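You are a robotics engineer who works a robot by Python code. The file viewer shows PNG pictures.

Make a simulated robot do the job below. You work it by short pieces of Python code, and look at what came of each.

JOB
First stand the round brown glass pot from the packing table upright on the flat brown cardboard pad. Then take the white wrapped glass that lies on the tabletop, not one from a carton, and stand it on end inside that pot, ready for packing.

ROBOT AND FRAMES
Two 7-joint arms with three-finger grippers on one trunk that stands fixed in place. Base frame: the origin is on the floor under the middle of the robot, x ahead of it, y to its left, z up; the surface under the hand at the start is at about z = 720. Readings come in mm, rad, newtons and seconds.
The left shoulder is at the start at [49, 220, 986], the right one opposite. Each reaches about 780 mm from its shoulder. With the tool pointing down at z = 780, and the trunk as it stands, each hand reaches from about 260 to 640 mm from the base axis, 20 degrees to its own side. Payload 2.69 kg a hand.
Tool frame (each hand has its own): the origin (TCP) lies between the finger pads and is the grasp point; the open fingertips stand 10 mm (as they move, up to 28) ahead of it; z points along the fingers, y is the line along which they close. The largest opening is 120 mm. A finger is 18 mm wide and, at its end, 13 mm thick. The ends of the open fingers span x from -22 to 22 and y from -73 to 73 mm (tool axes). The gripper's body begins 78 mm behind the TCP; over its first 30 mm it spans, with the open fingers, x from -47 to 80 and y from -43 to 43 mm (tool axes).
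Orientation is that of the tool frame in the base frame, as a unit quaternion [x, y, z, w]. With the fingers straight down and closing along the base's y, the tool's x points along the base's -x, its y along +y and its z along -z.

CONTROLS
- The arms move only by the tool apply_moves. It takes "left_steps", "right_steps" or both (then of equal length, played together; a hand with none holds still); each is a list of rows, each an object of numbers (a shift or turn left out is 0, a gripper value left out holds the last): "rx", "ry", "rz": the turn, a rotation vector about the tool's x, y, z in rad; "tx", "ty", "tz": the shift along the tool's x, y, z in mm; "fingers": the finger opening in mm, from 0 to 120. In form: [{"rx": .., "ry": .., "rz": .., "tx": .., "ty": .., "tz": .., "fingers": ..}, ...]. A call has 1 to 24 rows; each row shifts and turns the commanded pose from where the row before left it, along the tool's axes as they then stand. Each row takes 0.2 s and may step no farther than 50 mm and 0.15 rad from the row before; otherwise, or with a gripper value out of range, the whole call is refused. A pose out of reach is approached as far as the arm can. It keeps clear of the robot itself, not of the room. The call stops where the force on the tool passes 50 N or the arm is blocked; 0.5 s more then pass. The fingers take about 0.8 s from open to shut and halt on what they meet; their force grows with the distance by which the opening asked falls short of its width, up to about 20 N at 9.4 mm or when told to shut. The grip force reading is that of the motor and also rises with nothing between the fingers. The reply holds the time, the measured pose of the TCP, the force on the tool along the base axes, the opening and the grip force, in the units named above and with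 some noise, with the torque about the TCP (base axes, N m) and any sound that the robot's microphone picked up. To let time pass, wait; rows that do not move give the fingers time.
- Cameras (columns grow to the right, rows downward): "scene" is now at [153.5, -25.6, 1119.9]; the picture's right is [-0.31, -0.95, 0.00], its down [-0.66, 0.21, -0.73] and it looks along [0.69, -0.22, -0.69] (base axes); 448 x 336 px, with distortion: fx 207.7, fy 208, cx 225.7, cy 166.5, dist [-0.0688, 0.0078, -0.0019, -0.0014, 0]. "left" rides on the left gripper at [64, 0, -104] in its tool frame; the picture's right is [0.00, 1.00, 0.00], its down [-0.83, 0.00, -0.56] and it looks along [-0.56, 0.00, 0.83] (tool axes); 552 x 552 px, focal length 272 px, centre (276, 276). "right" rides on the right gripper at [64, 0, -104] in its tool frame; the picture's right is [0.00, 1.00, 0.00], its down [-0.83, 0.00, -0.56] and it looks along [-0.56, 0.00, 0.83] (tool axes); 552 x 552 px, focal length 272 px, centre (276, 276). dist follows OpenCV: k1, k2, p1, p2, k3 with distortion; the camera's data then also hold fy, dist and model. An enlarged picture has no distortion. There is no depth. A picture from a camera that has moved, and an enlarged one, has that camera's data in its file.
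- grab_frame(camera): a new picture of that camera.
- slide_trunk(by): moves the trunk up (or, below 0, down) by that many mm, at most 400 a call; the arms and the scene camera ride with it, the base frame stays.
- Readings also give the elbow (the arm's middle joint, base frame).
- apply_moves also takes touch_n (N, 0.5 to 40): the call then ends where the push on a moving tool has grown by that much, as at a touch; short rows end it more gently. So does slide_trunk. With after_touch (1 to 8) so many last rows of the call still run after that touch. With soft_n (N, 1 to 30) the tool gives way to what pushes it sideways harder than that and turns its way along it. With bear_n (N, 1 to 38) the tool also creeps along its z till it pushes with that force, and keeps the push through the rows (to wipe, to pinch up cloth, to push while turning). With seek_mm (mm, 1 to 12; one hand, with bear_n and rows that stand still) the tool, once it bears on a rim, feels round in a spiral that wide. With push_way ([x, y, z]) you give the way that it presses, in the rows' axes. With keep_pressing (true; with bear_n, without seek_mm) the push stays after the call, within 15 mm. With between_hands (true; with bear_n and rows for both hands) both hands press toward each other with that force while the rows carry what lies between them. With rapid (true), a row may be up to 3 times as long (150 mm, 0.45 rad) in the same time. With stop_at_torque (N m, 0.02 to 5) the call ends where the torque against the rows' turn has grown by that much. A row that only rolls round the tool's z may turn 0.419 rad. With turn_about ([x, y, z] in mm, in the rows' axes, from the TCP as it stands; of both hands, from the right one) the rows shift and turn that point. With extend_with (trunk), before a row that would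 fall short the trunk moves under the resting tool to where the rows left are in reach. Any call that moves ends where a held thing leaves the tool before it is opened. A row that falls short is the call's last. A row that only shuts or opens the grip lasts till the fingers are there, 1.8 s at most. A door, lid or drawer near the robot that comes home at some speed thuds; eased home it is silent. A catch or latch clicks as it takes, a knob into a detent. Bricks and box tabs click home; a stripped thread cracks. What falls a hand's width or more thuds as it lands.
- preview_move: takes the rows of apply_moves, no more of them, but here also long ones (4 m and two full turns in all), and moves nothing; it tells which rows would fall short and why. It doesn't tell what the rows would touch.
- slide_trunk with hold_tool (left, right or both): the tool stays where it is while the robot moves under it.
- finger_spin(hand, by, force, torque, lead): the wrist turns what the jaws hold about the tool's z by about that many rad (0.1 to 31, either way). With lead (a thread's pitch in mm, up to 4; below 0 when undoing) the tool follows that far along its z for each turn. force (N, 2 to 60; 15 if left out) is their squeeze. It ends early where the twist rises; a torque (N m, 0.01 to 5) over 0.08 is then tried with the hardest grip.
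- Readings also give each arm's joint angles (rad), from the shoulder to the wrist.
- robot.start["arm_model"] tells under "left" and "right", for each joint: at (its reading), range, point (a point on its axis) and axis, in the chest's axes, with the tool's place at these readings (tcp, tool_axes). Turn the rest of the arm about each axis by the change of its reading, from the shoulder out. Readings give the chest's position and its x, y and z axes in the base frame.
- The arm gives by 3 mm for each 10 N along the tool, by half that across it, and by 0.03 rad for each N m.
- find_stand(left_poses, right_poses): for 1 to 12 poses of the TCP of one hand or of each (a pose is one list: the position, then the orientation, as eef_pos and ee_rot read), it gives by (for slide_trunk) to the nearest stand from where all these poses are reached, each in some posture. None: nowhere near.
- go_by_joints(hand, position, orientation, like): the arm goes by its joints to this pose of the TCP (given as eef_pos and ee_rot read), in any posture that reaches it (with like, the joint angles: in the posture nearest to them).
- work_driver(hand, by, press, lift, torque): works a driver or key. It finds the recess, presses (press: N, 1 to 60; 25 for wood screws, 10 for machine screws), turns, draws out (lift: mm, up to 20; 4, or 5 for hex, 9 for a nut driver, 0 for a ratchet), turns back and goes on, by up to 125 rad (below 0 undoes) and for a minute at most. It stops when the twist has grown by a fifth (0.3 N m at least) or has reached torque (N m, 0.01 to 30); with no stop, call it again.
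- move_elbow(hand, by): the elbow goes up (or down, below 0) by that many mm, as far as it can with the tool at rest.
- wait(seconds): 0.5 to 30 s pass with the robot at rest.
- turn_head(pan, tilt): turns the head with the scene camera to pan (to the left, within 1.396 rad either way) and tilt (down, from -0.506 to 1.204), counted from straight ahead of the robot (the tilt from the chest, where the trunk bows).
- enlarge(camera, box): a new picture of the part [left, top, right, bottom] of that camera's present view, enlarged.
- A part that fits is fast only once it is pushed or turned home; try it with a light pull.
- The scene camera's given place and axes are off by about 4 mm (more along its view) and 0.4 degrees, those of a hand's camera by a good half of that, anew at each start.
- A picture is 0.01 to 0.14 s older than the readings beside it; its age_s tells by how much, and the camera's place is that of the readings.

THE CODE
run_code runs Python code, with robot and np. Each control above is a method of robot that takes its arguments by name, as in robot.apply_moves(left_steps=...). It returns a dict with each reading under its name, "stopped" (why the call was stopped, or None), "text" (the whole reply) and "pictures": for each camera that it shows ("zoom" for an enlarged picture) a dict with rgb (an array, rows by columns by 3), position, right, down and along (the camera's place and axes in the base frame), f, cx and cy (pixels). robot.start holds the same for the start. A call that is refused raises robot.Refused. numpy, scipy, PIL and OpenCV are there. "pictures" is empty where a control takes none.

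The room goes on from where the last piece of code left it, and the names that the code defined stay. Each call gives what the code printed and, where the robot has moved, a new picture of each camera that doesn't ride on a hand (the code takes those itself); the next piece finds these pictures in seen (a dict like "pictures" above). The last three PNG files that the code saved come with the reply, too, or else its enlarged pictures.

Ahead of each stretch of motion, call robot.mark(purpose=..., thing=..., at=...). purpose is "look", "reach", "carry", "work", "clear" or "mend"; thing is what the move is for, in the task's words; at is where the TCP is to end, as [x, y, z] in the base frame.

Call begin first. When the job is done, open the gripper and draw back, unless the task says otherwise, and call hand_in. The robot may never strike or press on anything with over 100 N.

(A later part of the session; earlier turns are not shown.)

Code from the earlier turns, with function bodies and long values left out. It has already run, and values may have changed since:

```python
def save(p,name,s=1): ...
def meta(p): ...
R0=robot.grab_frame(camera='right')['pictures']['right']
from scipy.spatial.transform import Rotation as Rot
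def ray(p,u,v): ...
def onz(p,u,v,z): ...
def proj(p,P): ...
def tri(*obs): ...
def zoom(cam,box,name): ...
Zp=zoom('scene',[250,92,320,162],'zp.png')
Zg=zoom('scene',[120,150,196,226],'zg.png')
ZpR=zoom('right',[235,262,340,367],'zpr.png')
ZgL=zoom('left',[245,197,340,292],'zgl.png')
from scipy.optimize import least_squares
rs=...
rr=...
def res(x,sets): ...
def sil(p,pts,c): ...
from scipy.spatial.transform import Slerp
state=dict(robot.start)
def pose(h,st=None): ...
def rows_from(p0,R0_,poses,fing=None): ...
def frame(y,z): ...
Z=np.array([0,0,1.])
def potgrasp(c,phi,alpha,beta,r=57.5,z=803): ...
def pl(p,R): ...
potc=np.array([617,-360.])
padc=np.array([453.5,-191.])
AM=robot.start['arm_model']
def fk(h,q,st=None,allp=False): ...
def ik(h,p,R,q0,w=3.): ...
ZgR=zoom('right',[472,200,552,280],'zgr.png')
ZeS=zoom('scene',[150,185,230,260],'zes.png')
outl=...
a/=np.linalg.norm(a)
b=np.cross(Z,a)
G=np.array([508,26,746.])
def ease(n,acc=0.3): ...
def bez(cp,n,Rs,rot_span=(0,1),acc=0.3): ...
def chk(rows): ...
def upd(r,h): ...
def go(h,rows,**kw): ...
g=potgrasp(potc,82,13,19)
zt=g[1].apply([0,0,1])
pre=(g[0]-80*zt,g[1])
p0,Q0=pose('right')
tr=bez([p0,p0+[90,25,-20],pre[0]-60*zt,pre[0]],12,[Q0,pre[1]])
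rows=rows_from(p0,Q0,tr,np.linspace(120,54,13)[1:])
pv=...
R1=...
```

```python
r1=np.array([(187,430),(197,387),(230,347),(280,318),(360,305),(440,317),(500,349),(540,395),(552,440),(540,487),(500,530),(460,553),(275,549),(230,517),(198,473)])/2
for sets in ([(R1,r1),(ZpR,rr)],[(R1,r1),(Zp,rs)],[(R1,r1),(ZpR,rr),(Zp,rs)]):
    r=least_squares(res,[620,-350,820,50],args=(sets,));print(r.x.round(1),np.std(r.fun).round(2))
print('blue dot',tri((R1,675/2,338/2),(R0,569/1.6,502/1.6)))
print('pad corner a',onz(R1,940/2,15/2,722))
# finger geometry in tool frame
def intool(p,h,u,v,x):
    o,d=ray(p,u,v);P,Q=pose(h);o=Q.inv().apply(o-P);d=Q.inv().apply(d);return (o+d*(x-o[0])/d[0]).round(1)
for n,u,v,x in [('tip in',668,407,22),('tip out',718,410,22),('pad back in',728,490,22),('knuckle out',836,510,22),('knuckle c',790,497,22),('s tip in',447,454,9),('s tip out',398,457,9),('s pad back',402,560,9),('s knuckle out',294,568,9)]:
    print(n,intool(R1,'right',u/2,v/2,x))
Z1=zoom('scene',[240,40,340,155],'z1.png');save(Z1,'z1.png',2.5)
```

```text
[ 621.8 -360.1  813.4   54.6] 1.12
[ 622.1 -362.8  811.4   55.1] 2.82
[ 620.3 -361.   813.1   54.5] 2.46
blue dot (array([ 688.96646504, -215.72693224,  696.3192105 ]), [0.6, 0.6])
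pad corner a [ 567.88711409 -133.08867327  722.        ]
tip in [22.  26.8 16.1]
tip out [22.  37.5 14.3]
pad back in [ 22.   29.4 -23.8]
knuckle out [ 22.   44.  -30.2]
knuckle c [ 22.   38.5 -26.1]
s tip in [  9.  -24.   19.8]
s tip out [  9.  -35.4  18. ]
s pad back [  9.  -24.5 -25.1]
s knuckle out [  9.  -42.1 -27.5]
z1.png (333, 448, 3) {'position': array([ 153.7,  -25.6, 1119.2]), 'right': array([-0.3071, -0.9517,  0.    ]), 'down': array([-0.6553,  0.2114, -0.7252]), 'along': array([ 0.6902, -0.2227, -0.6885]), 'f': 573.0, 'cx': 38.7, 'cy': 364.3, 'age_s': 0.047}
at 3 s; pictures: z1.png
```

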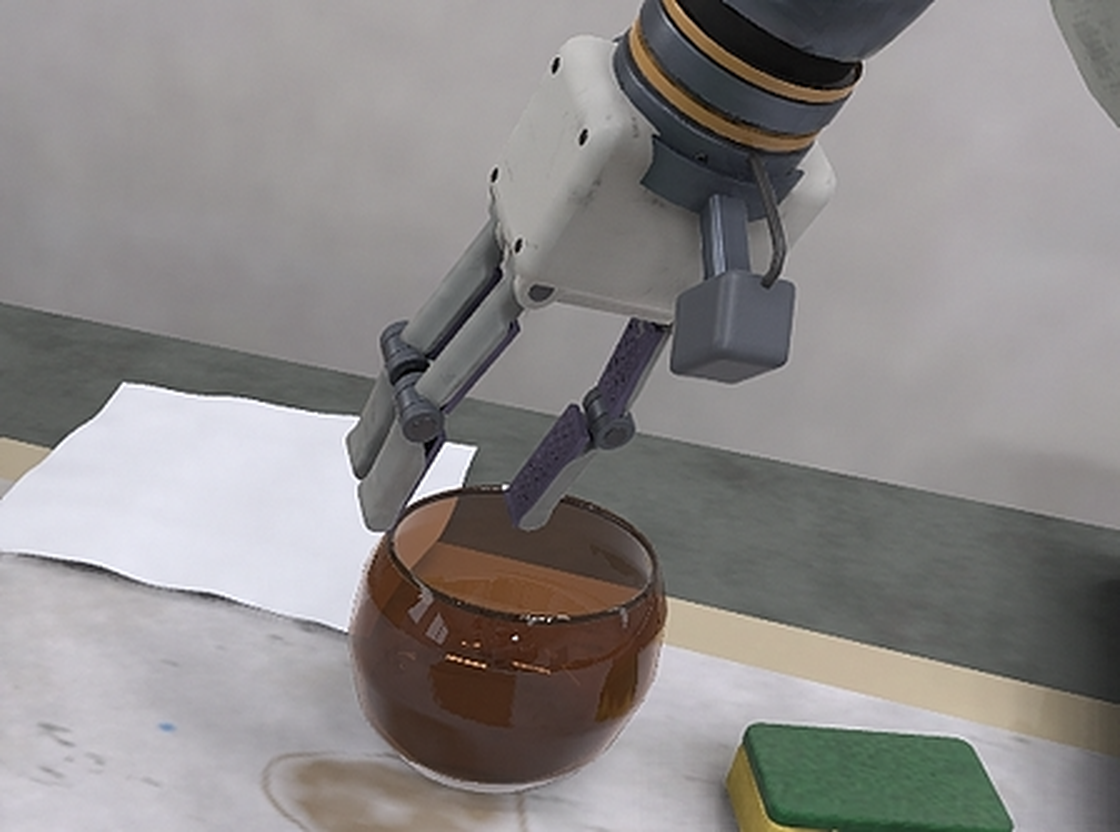

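```python
for z in (805,810,815,820):
    for n,s in [('S',(Zp,rs)),('R0',(ZpR,rr)),('R1',(R1,r1))]:
        q=least_squares(lambda x:res([x[0],x[1],z,x[2]],[s]),[620,-350,50]);print(z,n,q.x.round(1),np.std(q.fun).round(2))
P,Q=pose('right')
for n,t in [('single tip inner near',[9,-27,20]),('single tip inner far',[-9,-27,20]),('knuckle near',[22,38.5,-26]),('s knuckle',[9,-37,-26])]:
    print(n,(proj(Z1,P+Q.apply(t))*2.5).round())
for n,s,r0,r1_ in [('stain corner',(Zp,594/2.5,774/2.5),(R0,473/1.6,410/1.6),(R1,331/2,69/2)),('blue',(Z1,167/2.5,727/2.5),(R0,569/1.6,502/1.6),(R1,675/2,338/2))]:
    print(n,tri(s,r0,r1_),[onz(*o,720).round(1) for o in (s,r0,r1_)])
Z2=zoom('right',[70,75,300,305],'z2.png');save(Z2,'z2.png',2)
```

```text
805 S [ 628.3 -372.4   55.8] 0.72
805 R0 [ 629.  -359.1   56. ] 0.33
805 R1 [ 630.9 -363.1   58.4] 0.42
810 S [ 620.7 -366.9   55. ] 0.7
810 R0 [ 624.  -359.4   55.1] 0.32
810 R1 [ 626.5 -361.7   56.4] 0.41
815 S [ 613.2 -361.4   54.1] 0.69
815 R0 [ 618.9 -359.8   54.2] 0.32
815 R1 [ 622.2 -360.2   54.4] 0.39
820 S [ 605.7 -355.9   53.2] 0.68
820 R0 [ 613.8 -360.1   53.3] 0.31
820 R1 [ 617.8 -358.8   52.5] 0.38
single tip inner near [[517. 505.]]
single tip inner far [[506. 471.]]
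knuckle near [[427. 414.]]
s knuckle [[606. 419.]]
stain corner (array([ 542.99714244, -345.93482603,  715.78093217]), [3.9, 1.0, 3.1]) [array([ 535.5, -344.7,  720. ]), array([ 541.7, -346. ,  720. ]), array([ 544.3, -343.1,  720. ])]
blue (array([ 670.01321358, -225.26464742,  717.60705987]), [2.9, 0.6, 3.0]) [array([ 662.7, -224.4,  720. ]), array([ 667.5, -225.7,  720. ]), array([ 671.9, -224.8,  720. ])]
z2.png (552, 552, 3) {'position': array([ 501.9, -320.2,  951.9]), 'right': array([0.1332, 0.965 , 0.2259]), 'down': array([ 0.5706, -0.261 ,  0.7786]), 'along': array([ 0.8104,  0.0251, -0.5854]), 'f': 652.9, 'cx': 494.4, 'cy': 482.4, 'age_s': 0.039}
at 3 s; pictures: z2.png
```

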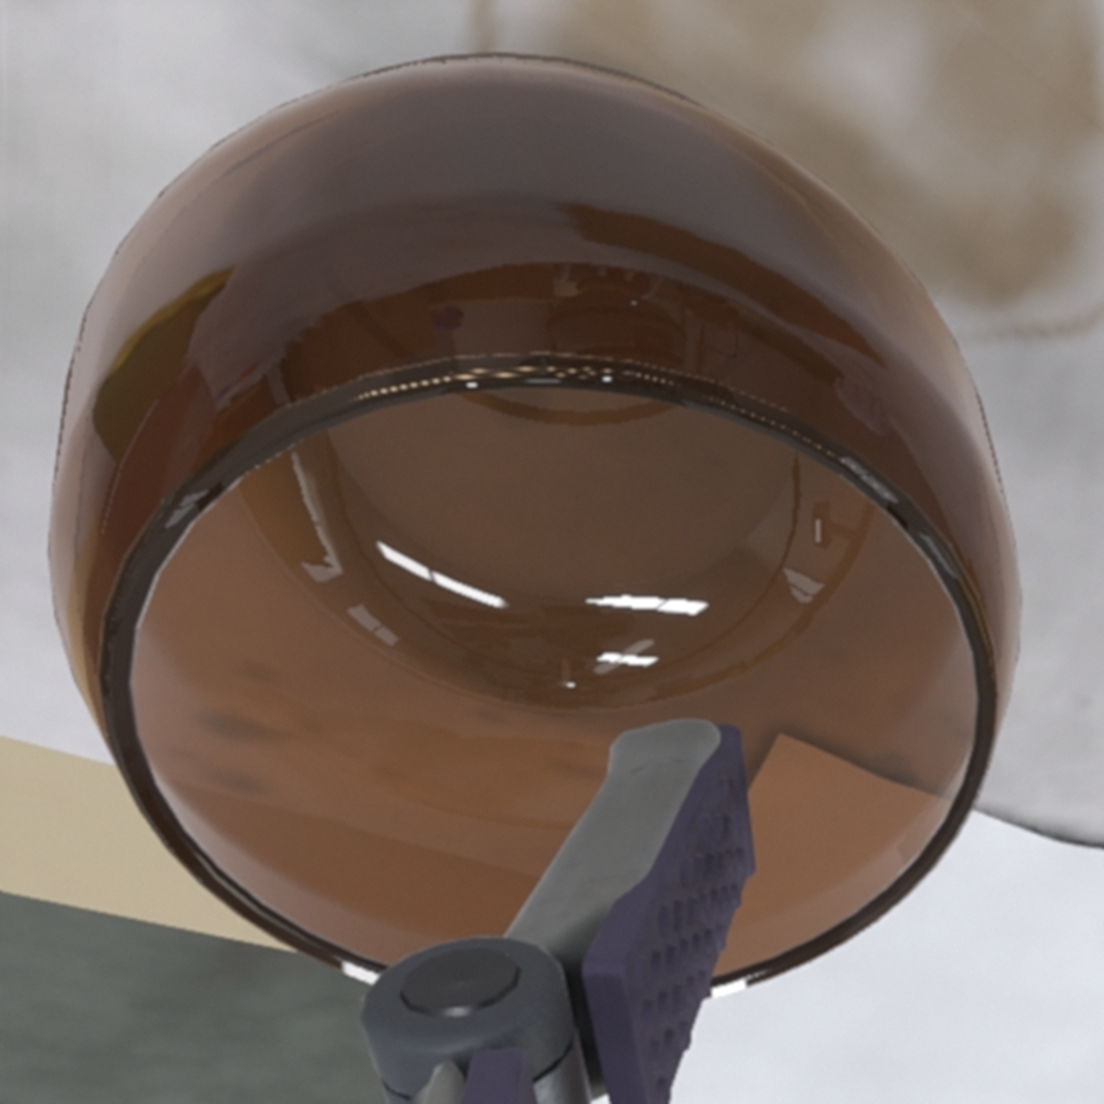

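```python
potc=np.array([620.5,-360.])
g=potgrasp(potc,82,13,19,r=58.5,z=798)
p0,Q0=pose('right')
tr=bez([p0,g[0]-35*zt,g[0]],7,[Q0,g[1]])
rows=rows_from(p0,Q0,tr,[54,50,46,42,37,32,26]);chk(rows)
rows.append(dict(fingers=0))
robot.mark(purpose='reach',thing='round brown glass pot',at=[float(v) for v in g[0]])
go('right',rows)
R2=robot.grab_frame(camera='right')['pictures']['right'];save(R2,'r2.png',2)
Z1=zoom('scene',[240,60,330,160],'z1.png');save(Z1,'z1.png',2.5)
```

```text
rows 7 max step 16.0 max turn 0.001
stopped: None
clock: 5.4
right_eef_pos: [626.6, -300.8, 798.4]
right_ee_rot: [0.088, 0.977, 0.094, 0.168]
right_contact_force: [-2.7, -0.2, 2.5]
right_ft_torque: [-0.35, 0.17, -0.14]
right_width: 8.2
right_gripper_force: 19.8
right_joint angles: [2.377, -0.129, -0.808, 1.014, 1.225, -1.065, -0.588]
right_elbow: [325.1, -204.6, 1073.7]
right joints allow a turn about the tool's z of: [3.491, -2.443]
trunk travel left (down, up): [-356.0, 82.0]
chest position: [29.9, -0.2, 993.7]
chest axes: [[0.9066, 0.0, -0.422], [0.0, 1.0, -0.0001], [0.422, 0.0001, 0.9066]]
head pan, tilt: [-0.312, 0.759]
z1.png (333, 448, 3) {'position': array([ 153.4,  -25.5, 1119.5]), 'right': array([-0.3071, -0.9517,  0.    ]), 'down': array([-0.6551,  0.2114, -0.7253]), 'along': array([ 0.6903, -0.2227, -0.6884]), 'f': 667.6, 'cx': 27.0, 'cy': 353.5, 'age_s': 0.015}
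at 5 s; pictures: scene, r2.png, z1.png
```

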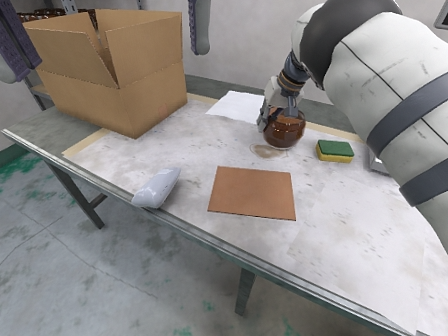

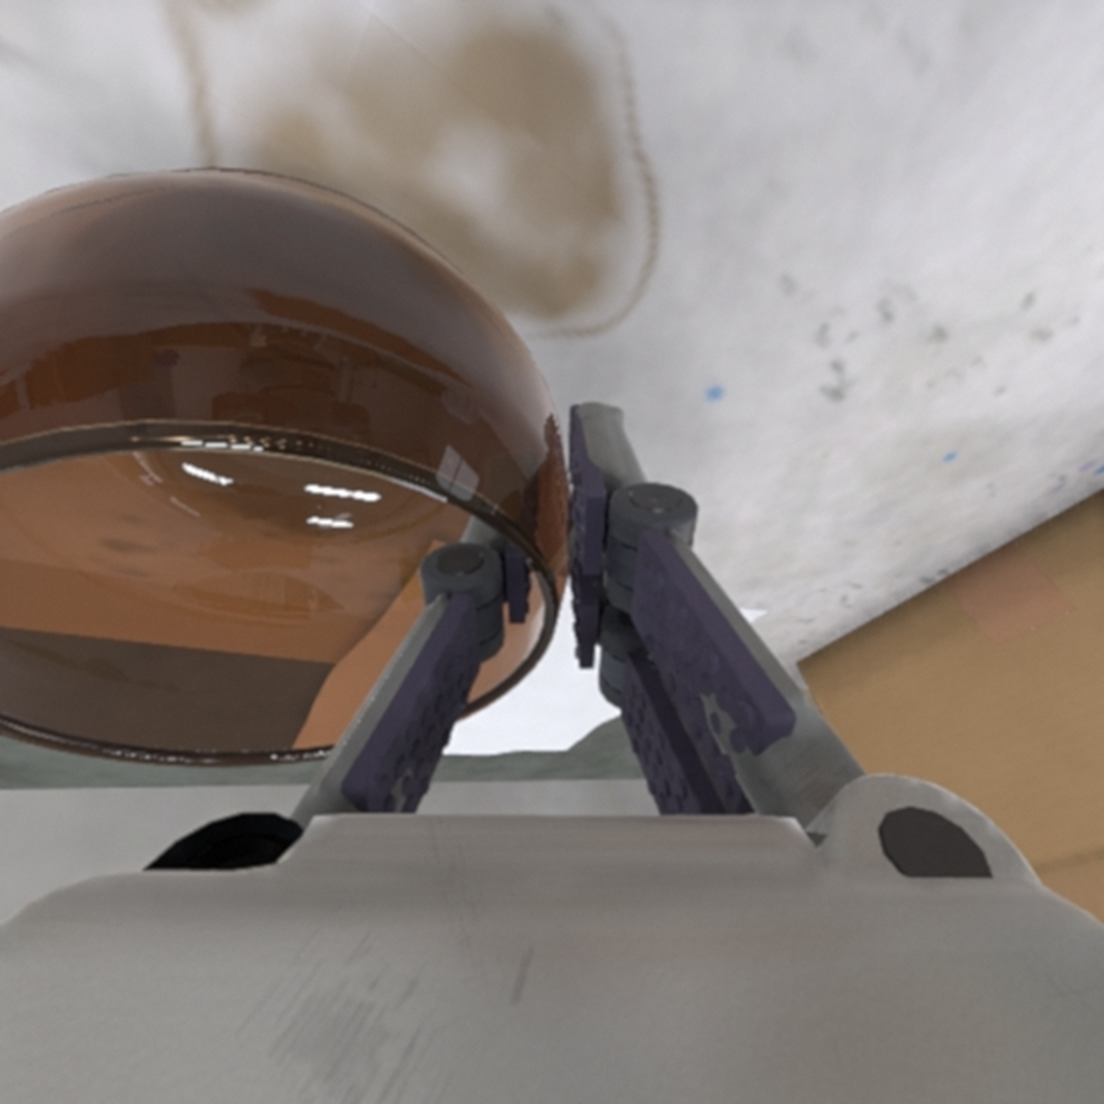

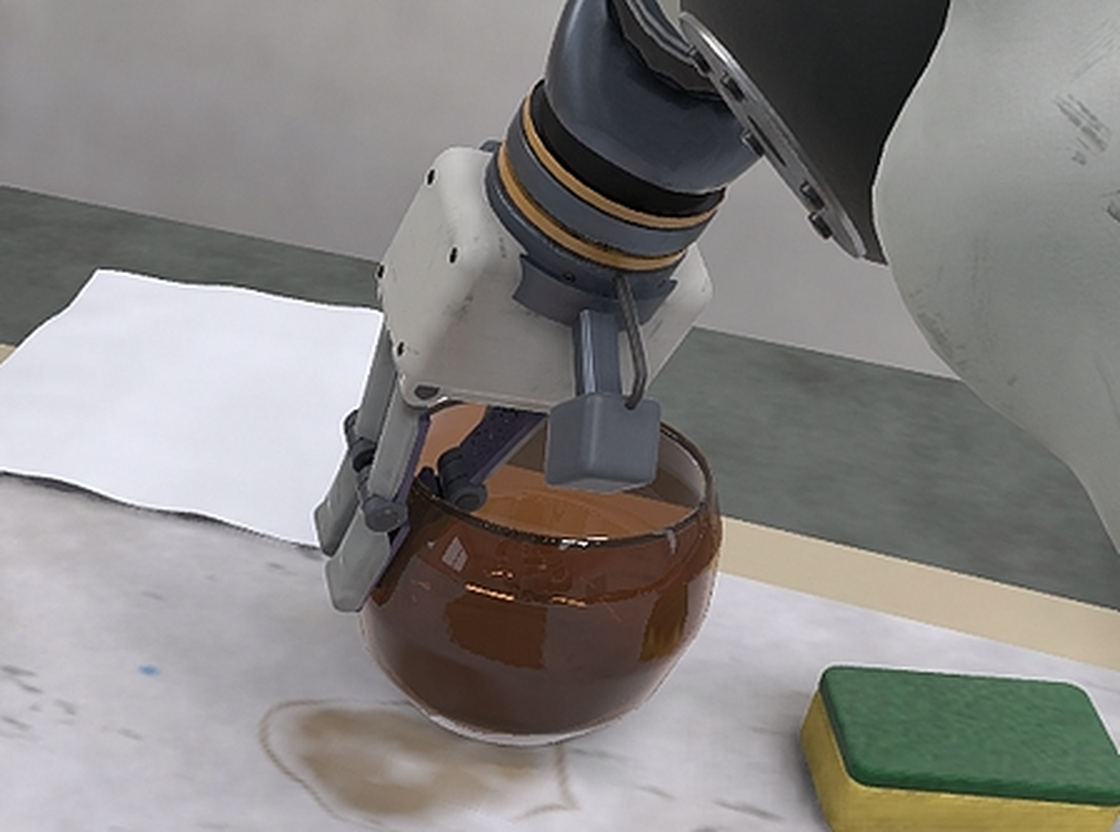

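```python
padc=np.array([454,-190.])
tgt=potgrasp(padc,92,13,19,r=58.5,z=798+28)
p0,Q0=g
tr=bez([p0,p0+[0,0,60],tgt[0]+[15,-15,45],tgt[0]],16,[Q0,tgt[1]],rot_span=(0.1,1))
rows=rows_from(p0,Q0,tr);chk(rows)
pv=robot.preview_move(right_steps=rows);print(pv['text'])
if 'every row is in reach' in pv['text']:
    robot.mark(purpose='carry',thing='round brown glass pot',at=[float(tgt[0][0]),float(tgt[0][1]),801.])
    go('right',rows)
    R3=robot.grab_frame(camera='right')['pictures']['right'];save(R3,'r3.png',2)
    Z3=zoom('scene',[200,105,310,225],'z3.png');save(Z3,'z3.png',2.5)
    L3=zoom('left',[70,130,240,300],'l3.png');save(L3,'l3.png',2)
```

```text
rows 16 max step 21.8 max turn 0.015
every row is in reach
stopped: None
clock: 10.7
right_eef_pos: [451.6, -130.3, 825.4]
right_ee_rot: [0.0, 0.981, 0.115, 0.157]
right_contact_force: [0.2, -0.2, -3.0]
right_ft_torque: [0.16, -0.02, 0.06]
right_width: 6.6
right_gripper_force: 19.8
right_joint angles: [2.946, 0.45, 0.515, 2.047, -1.079, -0.506, 1.035]
right_elbow: [223.1, -333.7, 1187.0]
right joints allow a turn about the tool's z of: [1.92, -4.189]
trunk travel left (down, up): [-356.0, 82.0]
chest position: [30.3, -0.4, 993.1]
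chest axes: [[0.906, 0.0, -0.4233], [0.0, 1.0, 0.0001], [0.4233, -0.0001, 0.906]]
head pan, tilt: [-0.312, 0.759]
z3.png (333, 448, 3) {'position': array([ 153.9,  -25.7, 1118.8]), 'right': array([-3.071e-01, -9.517e-01, -1.000e-04]), 'down': array([-0.6553,  0.2115, -0.7251]), 'along': array([ 0.6901, -0.2226, -0.6886]), 'f': 566.3, 'cx': 141.8, 'cy': 170.0, 'age_s': 0.032}
l3.png (552, 552, 3) {'position': array([ 279.6,    5.2, 1185.7]), 'right': array([ 0.0038,  1.    , -0.001 ]), 'down': array([ 0.8313, -0.0025,  0.5559]), 'along': array([ 0.5559, -0.003 , -0.8313]), 'f': 883.4, 'cx': 668.9, 'cy': 474.1, 'age_s': 0.043}
at 11 s; pictures: scene, r3.png, z3.png, l3.png
```

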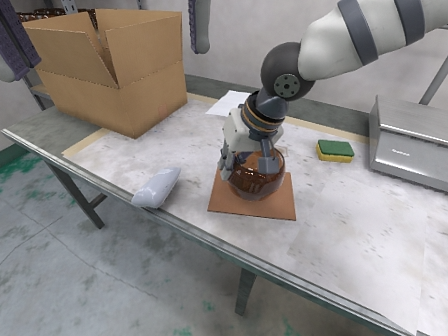

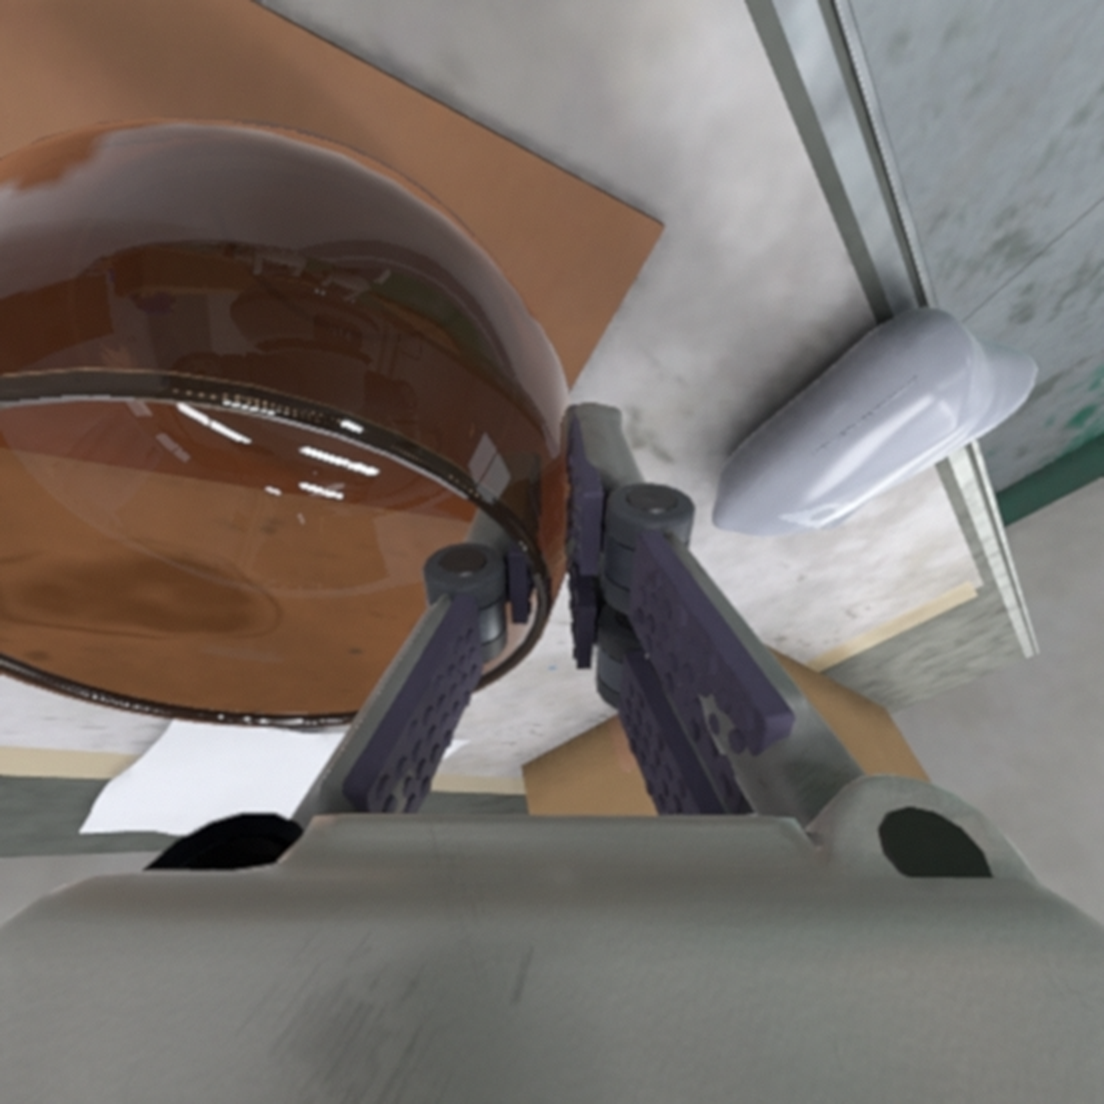

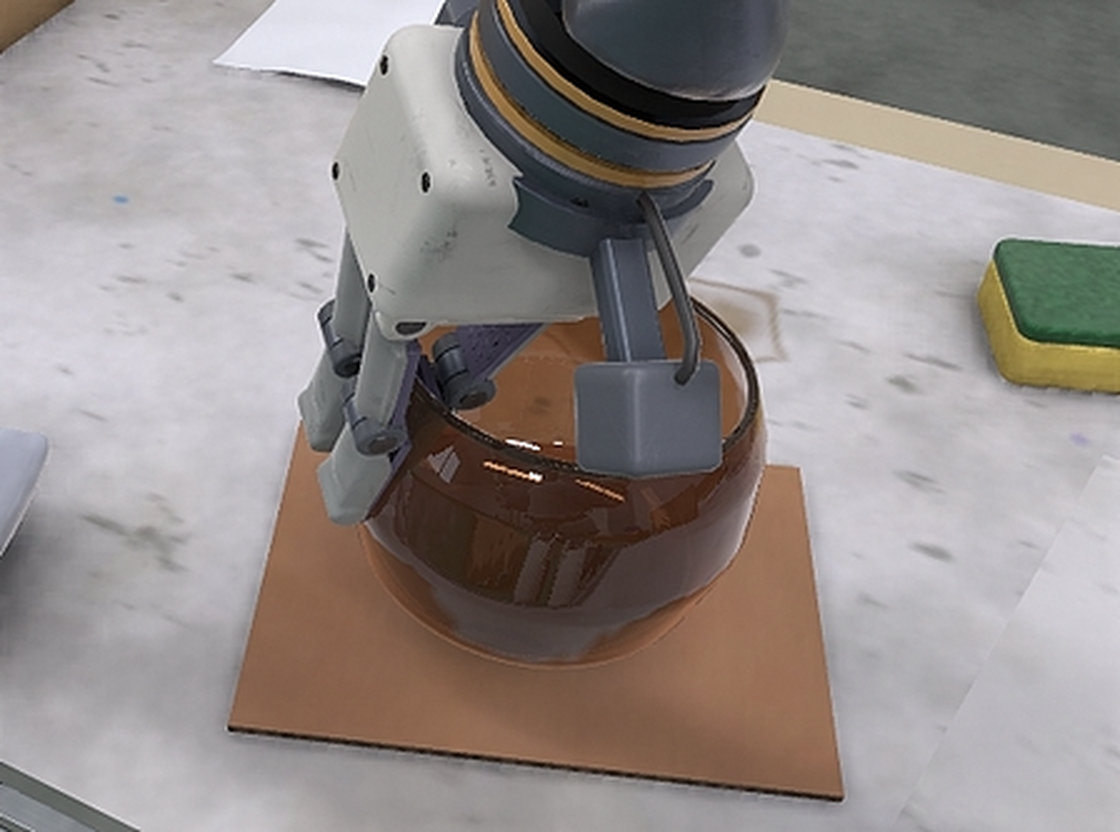

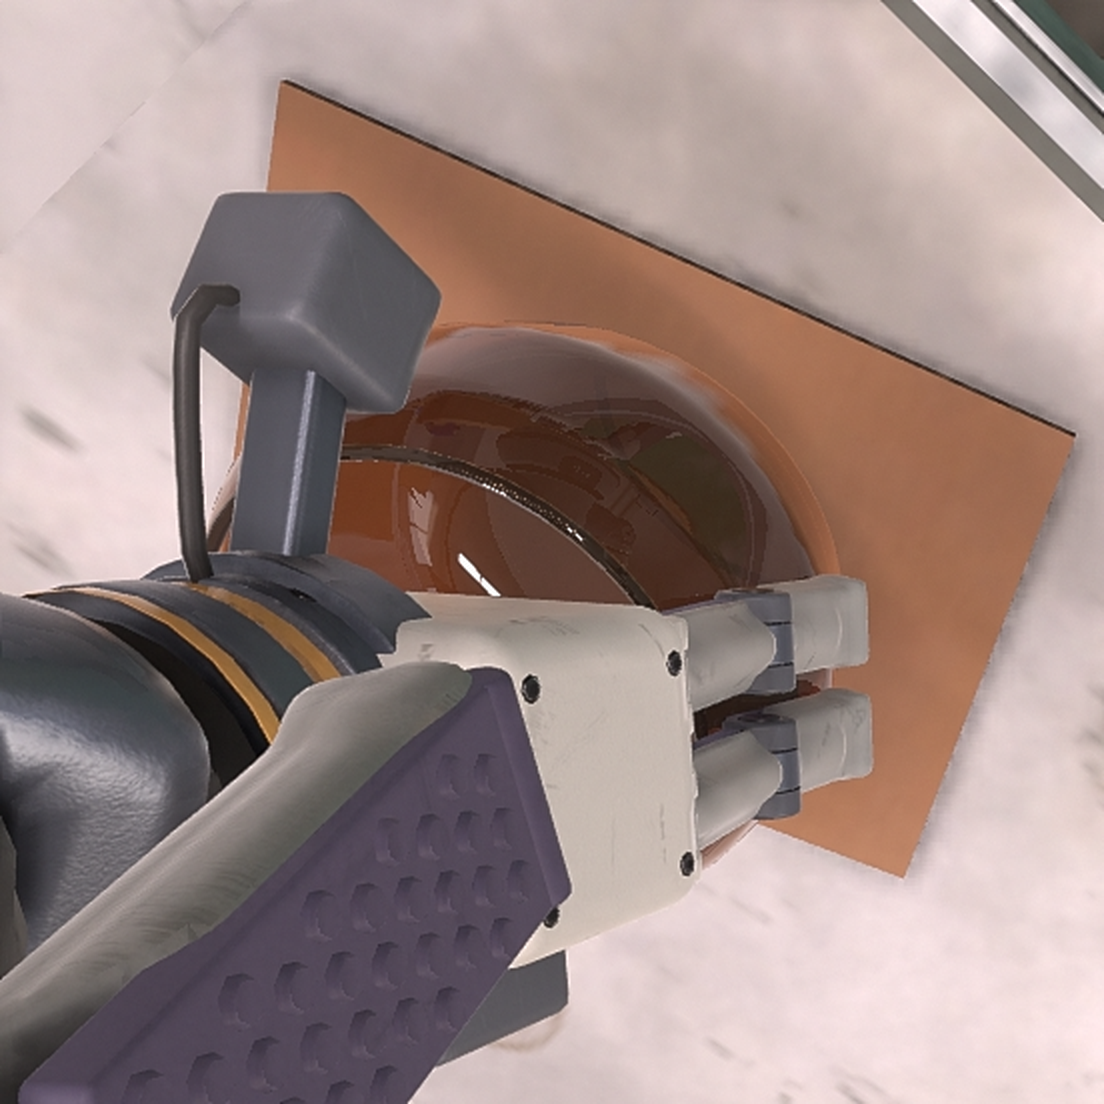

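```python
r2=np.array([(0,455),(70,440),(150,433),(250,437),(350,456),(430,482),(490,516),(535,562),(551,605),(540,648),(505,685),(475,705),(320,754),(220,760),(120,752),(50,737),(0,720)])/2
r3=np.array([(0,388),(80,384),(170,387),(260,402),(350,428),(420,460),(480,497),(525,545),(543,590),(535,630),(510,662),(485,680),(345,718),(280,721),(180,713),(90,695),(0,662)])/2
l3=np.array([(350,453),(420,457),(500,482),(570,526),(620,575),(645,602)])/2
def fitrim(sets,x0,R=54.3):
    def f(x):
        n=np.array([x[3],x[4],1]);n/=np.linalg.norm(n);u=np.cross([0,1,0],n);u/=np.linalg.norm(u);v=np.cross(n,u)
        t=np.linspace(0,2*np.pi,1441)[:,None];C=x[:3]+R*(np.cos(t)*u+np.sin(t)*v);out=[]
        for p,pts,w in sets:
            q=proj(p,C)
            for pt in pts:
                i=np.argmin(np.linalg.norm(q[:-1]-pt,axis=1));e=q[i+1]-q[i];e/=np.linalg.norm(e);d=pt-q[i];out.append(w*(e[0]*d[1]-e[1]*d[0]))
        return out
    r=least_squares(f,x0,x_scale=[1,1,1,.01,.01]);print(r.x[:3].round(1),np.degrees(r.x[3:]).round(1),np.std(r.fun).round(2));return r.x
x2=fitrim([(R2,r2,1)],[620,-360,815,0,0])
x3=fitrim([(R3,r3,1)],[450,-190,840,0,0])
x3b=fitrim([(R3,r3,1),(L3,l3,.3)],[450,-190,840,0,0])
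print('pad d',tri((R3,664/2,223/2),(R0,789/1.6,303/1.6),(L3,1077/2,436/2)))
print('blue',tri((R3,552/2,667/2),(R2,714/2,393/2),(R1,675/2,338/2),(R0,569/1.6,502/1.6)))
ZG3=zoom('right',[345,120,530,305],'zg3.png');save(ZG3,'zg3.png',2)
```

```text
[ 622.8 -359.   815.8] [-0.4 -1. ] 0.44
[ 452.3 -189.   836.1] [ 1.7 -7.3] 0.35
[ 451.7 -188.8  836.5] [ 2.1 -7.3] 1.7
pad d (array([431.07959226, -66.05866383, 716.49893391]), [2.0, 0.7, 2.7])
blue (array([ 707.40035089, -179.87903254,  692.12854839]), [92.6, 28.7, 31.4, 32.7])
zg3.png (552, 552, 3) {'position': array([ 359.7, -150.3,  900.9]), 'right': array([-0.0385,  0.9732,  0.2263]), 'down': array([ 0.6174, -0.1549,  0.7713]), 'along': array([ 0.7858,  0.1694, -0.5949]), 'f': 811.8, 'cx': -205.9, 'cy': 465.5, 'age_s': 0.024}
at 11 s; pictures: zg3.png
```

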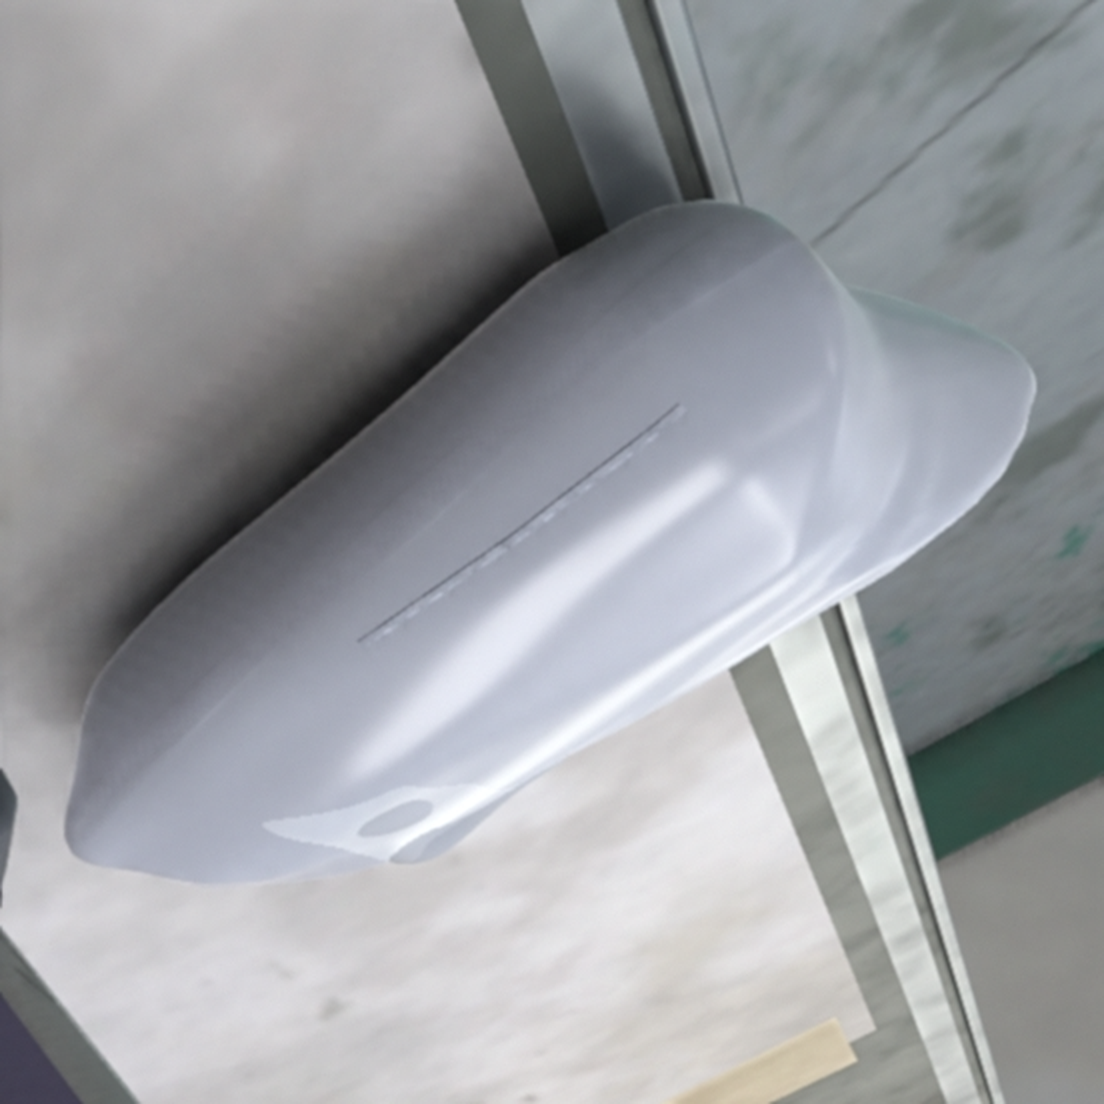

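```python
n=np.array([np.radians(2.0),np.radians(-6.9),1]);n/=np.linalg.norm(n)
ax=np.cross(n,Z);dR=Rot.from_rotvec(ax/np.linalg.norm(ax)*np.arccos(n@Z))
p0,Q0=pose('right');c0=x3[:3]
c1=np.array([455,-189.5,823.5]);p1=c1+dR.apply(p0-c0);Q1=dR*Q0
sl=Slerp([0,1],Rot.concatenate([Q0,Q1]))
tr=[(p0+(p1-p0)*s,sl(s)) for s in (0.14,0.38,0.62,0.83,1)]+[(p1-Z*d,Q1) for d in (2.2,4,5.5,7,8.5,10,11.5)]
rows=rows_from(p0,Q0,tr);chk(rows);print(p1)
pv=robot.preview_move(right_steps=rows);print(pv['text'])
if 'every row is in reach' in pv['text']:
    robot.mark(purpose='carry',thing='round brown glass pot',at=[float(v) for v in p1-5*Z])
    go('right',rows,touch_n=3)
    R4=robot.grab_frame(camera='right')['pictures']['right'];save(R4,'r4.png',2)
    Z4=zoom('scene',[200,115,310,230],'z4.png');save(Z4,'z4.png',2.5)
```

```text
rows 12 max step 4.8 max turn 0.03
[ 454.75823116 -132.54090921  805.83058719]
every row is in reach
stopped: stopped in row 10 (right hand): the force on the tool changed by as much as was asked; the commanded pose now lies on the row's line, as far along as the tool got
clock: 13.2
right_eef_pos: [454.9, -132.4, 800.9]
right_ee_rot: [-0.012, 0.982, 0.055, 0.178]
right_contact_force: [0.2, -0.5, -2.4]
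right_ft_torque: [0.16, 0.0, 0.03]
right_width: 6.6
right_gripper_force: 19.8
right_joint angles: [2.95, 0.251, 0.419, 2.059, -1.19, -0.401, 1.196]
right_elbow: [241.1, -280.8, 1201.5]
right joints allow a turn about the tool's z of: [1.745, -4.363]
trunk travel left (down, up): [-355.0, 83.0]
chest position: [30.4, -0.3, 993.1]
chest axes: [[0.9059, 0.0, -0.4235], [0.0, 1.0, 0.0], [0.4235, 0.0, 0.9059]]
head pan, tilt: [-0.312, 0.759]
stopped in row 10 (right hand): the force on the tool changed by as much as was asked; the commanded pose now lies on the row's line, as far along as the tool got
z4.png (333, 448, 3) {'position': array([ 154. ,  -25.6, 1118.8]), 'right': array([-0.3071, -0.9517,  0.    ]), 'down': array([-0.6554,  0.2114, -0.7251]), 'along': array([ 0.6901, -0.2227, -0.6886]), 'f': 590.9, 'cx': 138.2, 'cy': 148.2, 'age_s': 0.03}
at 13 s; pictures: scene, r4.png, z4.png
```

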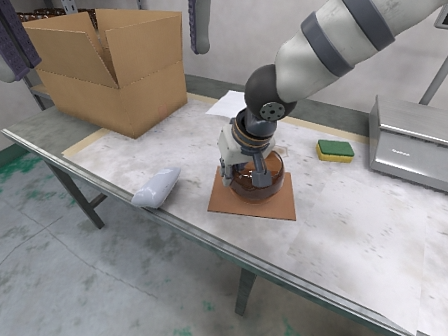

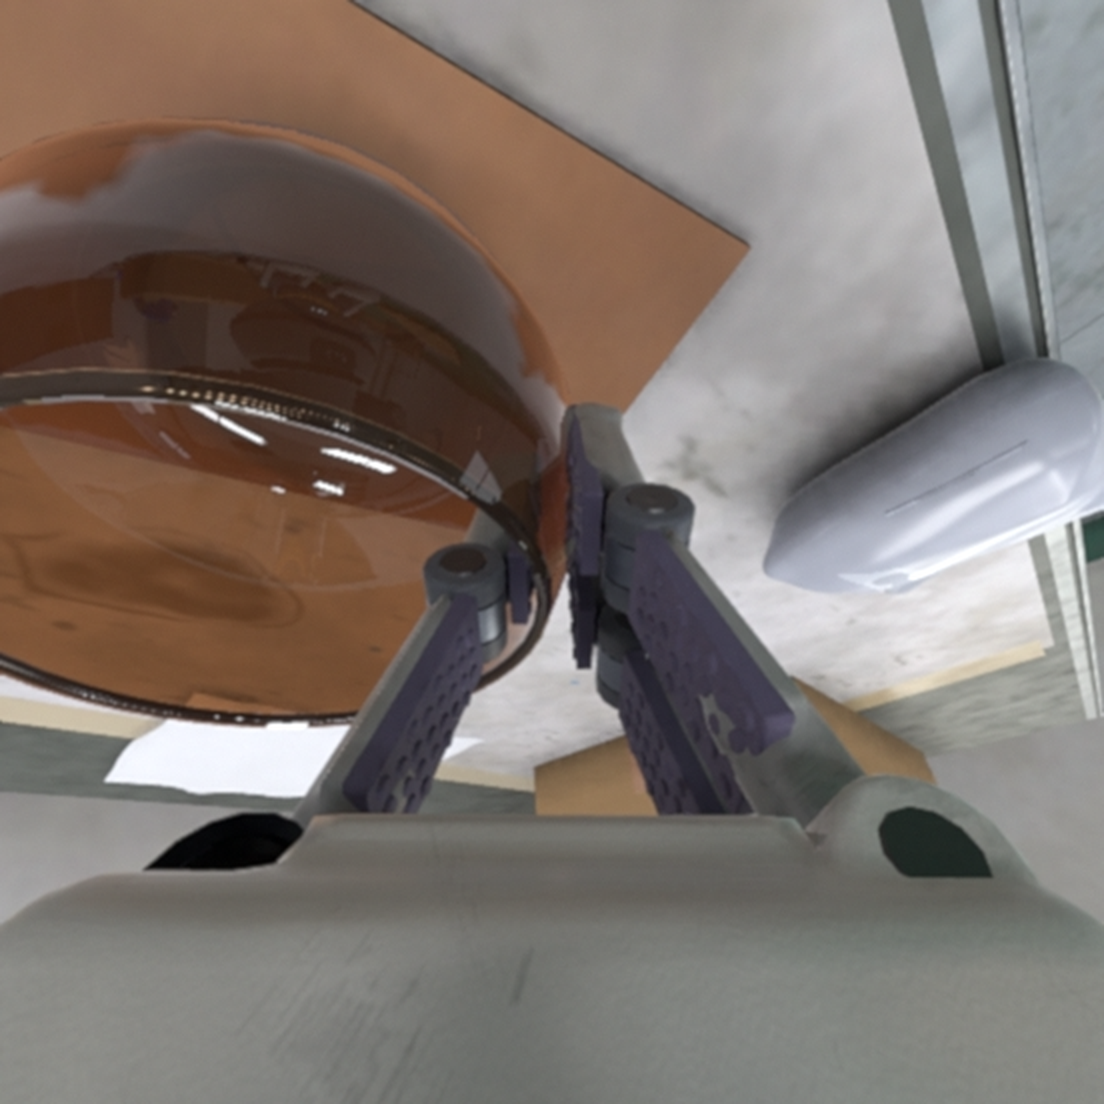

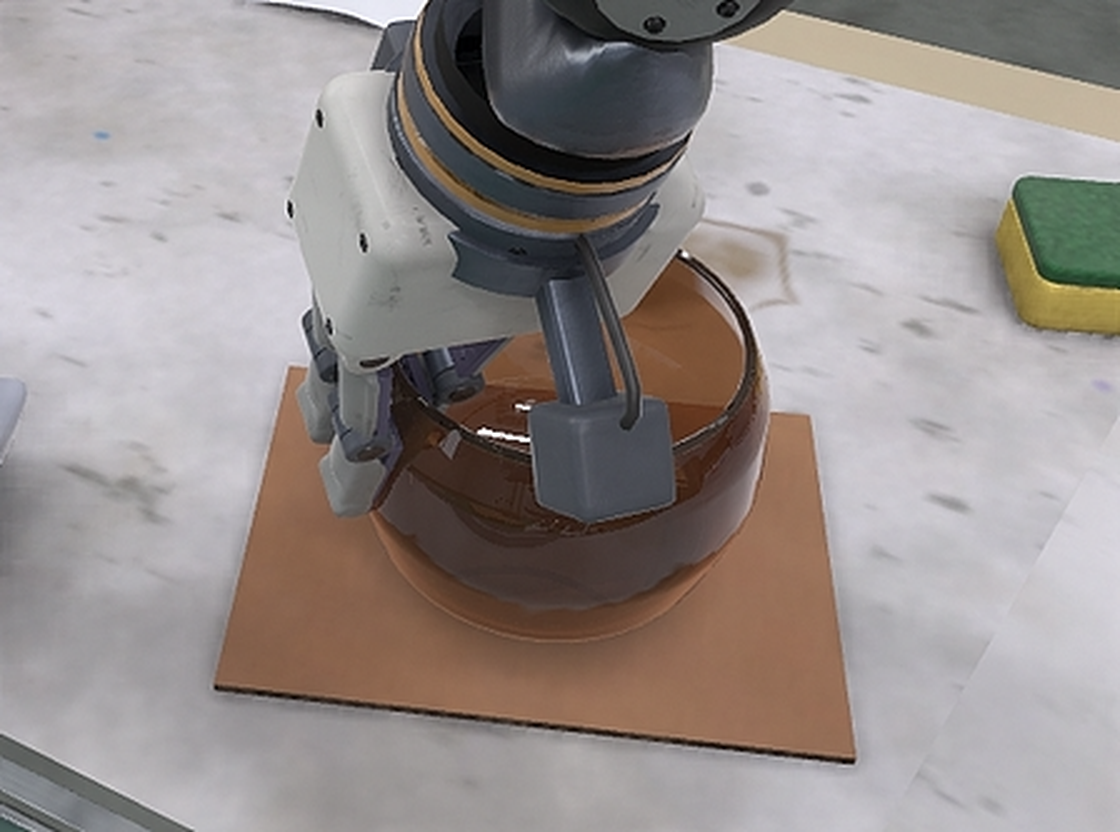

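```python
ZG4=zoom('right',[372,150,552,330],'zg4.png');save(ZG4,'zg4.png',2)
def loc(P): return np.round([(P-G)@a,(P-G)@b,P[2]],1)
for n_,ob in [('dash a',[(ZG3,680/2,405/2),(ZgL,266,185),(R4,1026/2,441/2)]),('dash b',[(ZG3,359/2,641/2),(ZgL,171,293),(R4,886/2,513/2),(ZgR,419,344)]),('patch tip',[(ZG3,263/2,826/2),(ZgL,139,383),(R4,837/2,575/2)]),('near-left',[(ZG3,1033/2,375/2),(ZgL,477,188),(Zg,277/2.5,570/2.5)]),('far-right',[(ZG3,68/2,845/2),(ZgL,80,408),(Zg,815/2.5,198/2.5)]),('near-right',[(ZG3,735/2,203/2),(ZgL,311,114),(Zg,553/2.5,632/2.5)])]:
    X,e=tri(*ob);print(n_,X.round(1),loc(X),e)
def gpose(theta,az,s=-42,z=752,off=0,flip=False):
    th,az=np.radians([theta,az]);aa=np.array([np.cos(az),np.sin(az),0]);bb=np.cross(Z,aa)
    p=G+s*aa+off*bb;p[2]=z
    return p,frame(-bb if flip else bb,np.cos(th)*aa-np.sin(th)*Z)
def ppose(theta,az,z,flip=False):
    th,az=np.radians([theta,az]);aa=np.array([np.cos(az),np.sin(az),0]);bb=np.cross(Z,aa)
    return np.array([455,-189.5,z])+6*aa,frame(-bb if flip else bb,-np.cos(th)*Z-np.sin(th)*aa)
for th in (15,25,35,45):
    gp=gpose(th,-42)
    q,e=ik('left',*gp,np.array(state['left_joint angles']),w=.5);print('pick',th,q.round(2),round(e,1),robot.find_stand(left_poses=[pl(*gp)])['text'])
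    for az in (0,30,50,70,90,120):
        print('   place',az,[robot.find_stand(left_poses=[pl(*ppose(th,az,z))])['text'] for z in (835,950)],ik('left',*ppose(th,az,835),q,w=.5)[0].round(2))
```

```text
zg4.png (552, 552, 3) {'position': array([ 361.8, -145. ,  875.4]), 'right': array([-0.0464,  0.9935,  0.1039]), 'down': array([ 0.5876, -0.057 ,  0.8072]), 'along': array([ 0.8079,  0.0986, -0.5811]), 'f': 834.3, 'cx': -294.4, 'cy': 386.4, 'age_s': 0.022}
dash a [473.1  27.9 759.1] [-28.5 -20.2 759.1] [0.9, 4.0, 3.1]
dash b [ 5.080e+02 -5.000e-01  7.584e+02] [ 16.5 -20.7 758.4] [1.1, 3.5, 2.7, 0.5]
patch tip [533.6 -10.7 768.6] [ 42.9 -12.8 768.6] [0.8, 3.5, 2.8]
near-left [475.   89.  754.9] [-65.1  28.8 754.9] [3.7, 3.7, 2.3]
far-right [548.8 -30.9 754.5] [ 67.3 -19.1 754.5] [1.2, 2.6, 2.2]
near-right [456.8  40.7 738.1] [-49.2 -20.4 738.1] [2.9, 2.6, 3.2]
pick 15 [ 0.83  0.77  2.3   2.12 -2.86 -0.49  0.55] 0.0 by: 0.0
   place 0 ['by: None', 'by: None'] [ 2.16 -0.4   1.57  0.59 -1.24 -1.6   1.03]
   place 30 ['by: None', 'by: None'] [ 2.15 -0.4   1.57  0.55 -1.21 -1.56  1.51]
   place 50 ['by: None', 'by: None'] [ 2.15 -0.4   1.57  0.55 -1.21 -1.52  1.84]
   place 70 ['by: None', 'by: None'] [ 2.15 -0.4   1.58  0.58 -1.25 -1.49  2.21]
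   place 90 ['by: None', 'by: None'] [ 1.87 -0.4   2.19  0.8  -2.03 -1.71  2.66]
   place 120 ['by: None', 'by: None'] [ 1.69 -0.4   2.41  1.01 -2.38 -1.81  3.  ]
pick 25 [ 1.32  0.9   1.83  2.16 -2.86 -0.63  0.9 ] 0.0 by: 0.0
   place 0 ['by: None', 'by: None'] [ 2.13 -0.4   1.57  0.51 -1.14 -1.66  0.98]
   place 30 ['by: None', 'by: None'] [ 2.12 -0.4   1.57  0.44 -1.07 -1.59  1.42]
   place 50 ['by: None', 'by: None'] [ 2.11 -0.4   1.58  0.43 -1.07 -1.53  1.73]
   place 70 ['by: None', 'by: None'] [ 1.87 -0.36  2.21  0.72 -1.84 -1.64  2.22]
   place 90 ['by: None', 'by: None'] [ 1.7  -0.32  2.33  1.04 -2.13 -1.69  2.67]
   place 120 ['by: None', 'by: None'] [ 1.46 -0.4   2.52  1.31 -2.61 -1.82  3.  ]
pick 35 [ 1.83  0.86  1.37  2.15 -2.69 -0.68  1.09] 0.0 by: 0.0
   place 0 ['by: None', 'by: None'] [ 2.1  -0.4   1.57  0.44 -1.04 -1.71  0.96]
   place 30 ['by: None', 'by: None'] [ 2.08 -0.4   1.57  0.35 -0.95 -1.62  1.35]
   place 50 ['by: None', 'by: None'] [ 2.07 -0.4   1.58  0.32 -0.93 -1.55  1.62]
   place 70 ['by: None', 'by: None'] [ 1.89 -0.2   1.99  0.83 -1.47 -1.44  2.21]
   place 90 ['by: 0.0', 'by: None'] [ 1.92 -0.04  1.82  1.21 -1.54 -1.2   2.77]
   place 120 ['by: -300.0', 'by: None'] [ 2.79 -0.32  0.74  1.48 -0.31 -0.3   3.  ]
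pick 45 [ 2.05  0.77  1.23  2.1  -2.37 -0.72  0.99] 0.0 by: 0.0
   place 0 ['by: None', 'by: None'] [ 2.07 -0.4   1.57  0.37 -0.94 -1.77  0.96]
   place 30 ['by: None', 'by: None'] [ 2.03 -0.4   1.58  0.26 -0.83 -1.67  1.3 ]
   place 50 ['by: None', 'by: None'] [ 2.02 -0.4   1.62  0.22 -0.84 -1.58  1.53]
   place 70 ['by: 0.0', 'by: None'] [ 1.89 -0.09  1.84  0.9  -1.18 -1.27  2.13]
   place 90 ['by: 0.0', 'by: None'] [ 2.1   0.08  1.46  1.33 -1.12 -0.77  2.65]
   place 120 ['by: -300.0', 'by: -200.0'] [2.42 0.01 1.14 1.65 1.35 0.5  0.88]
at 13 s; pictures: scene, zg4.png
```

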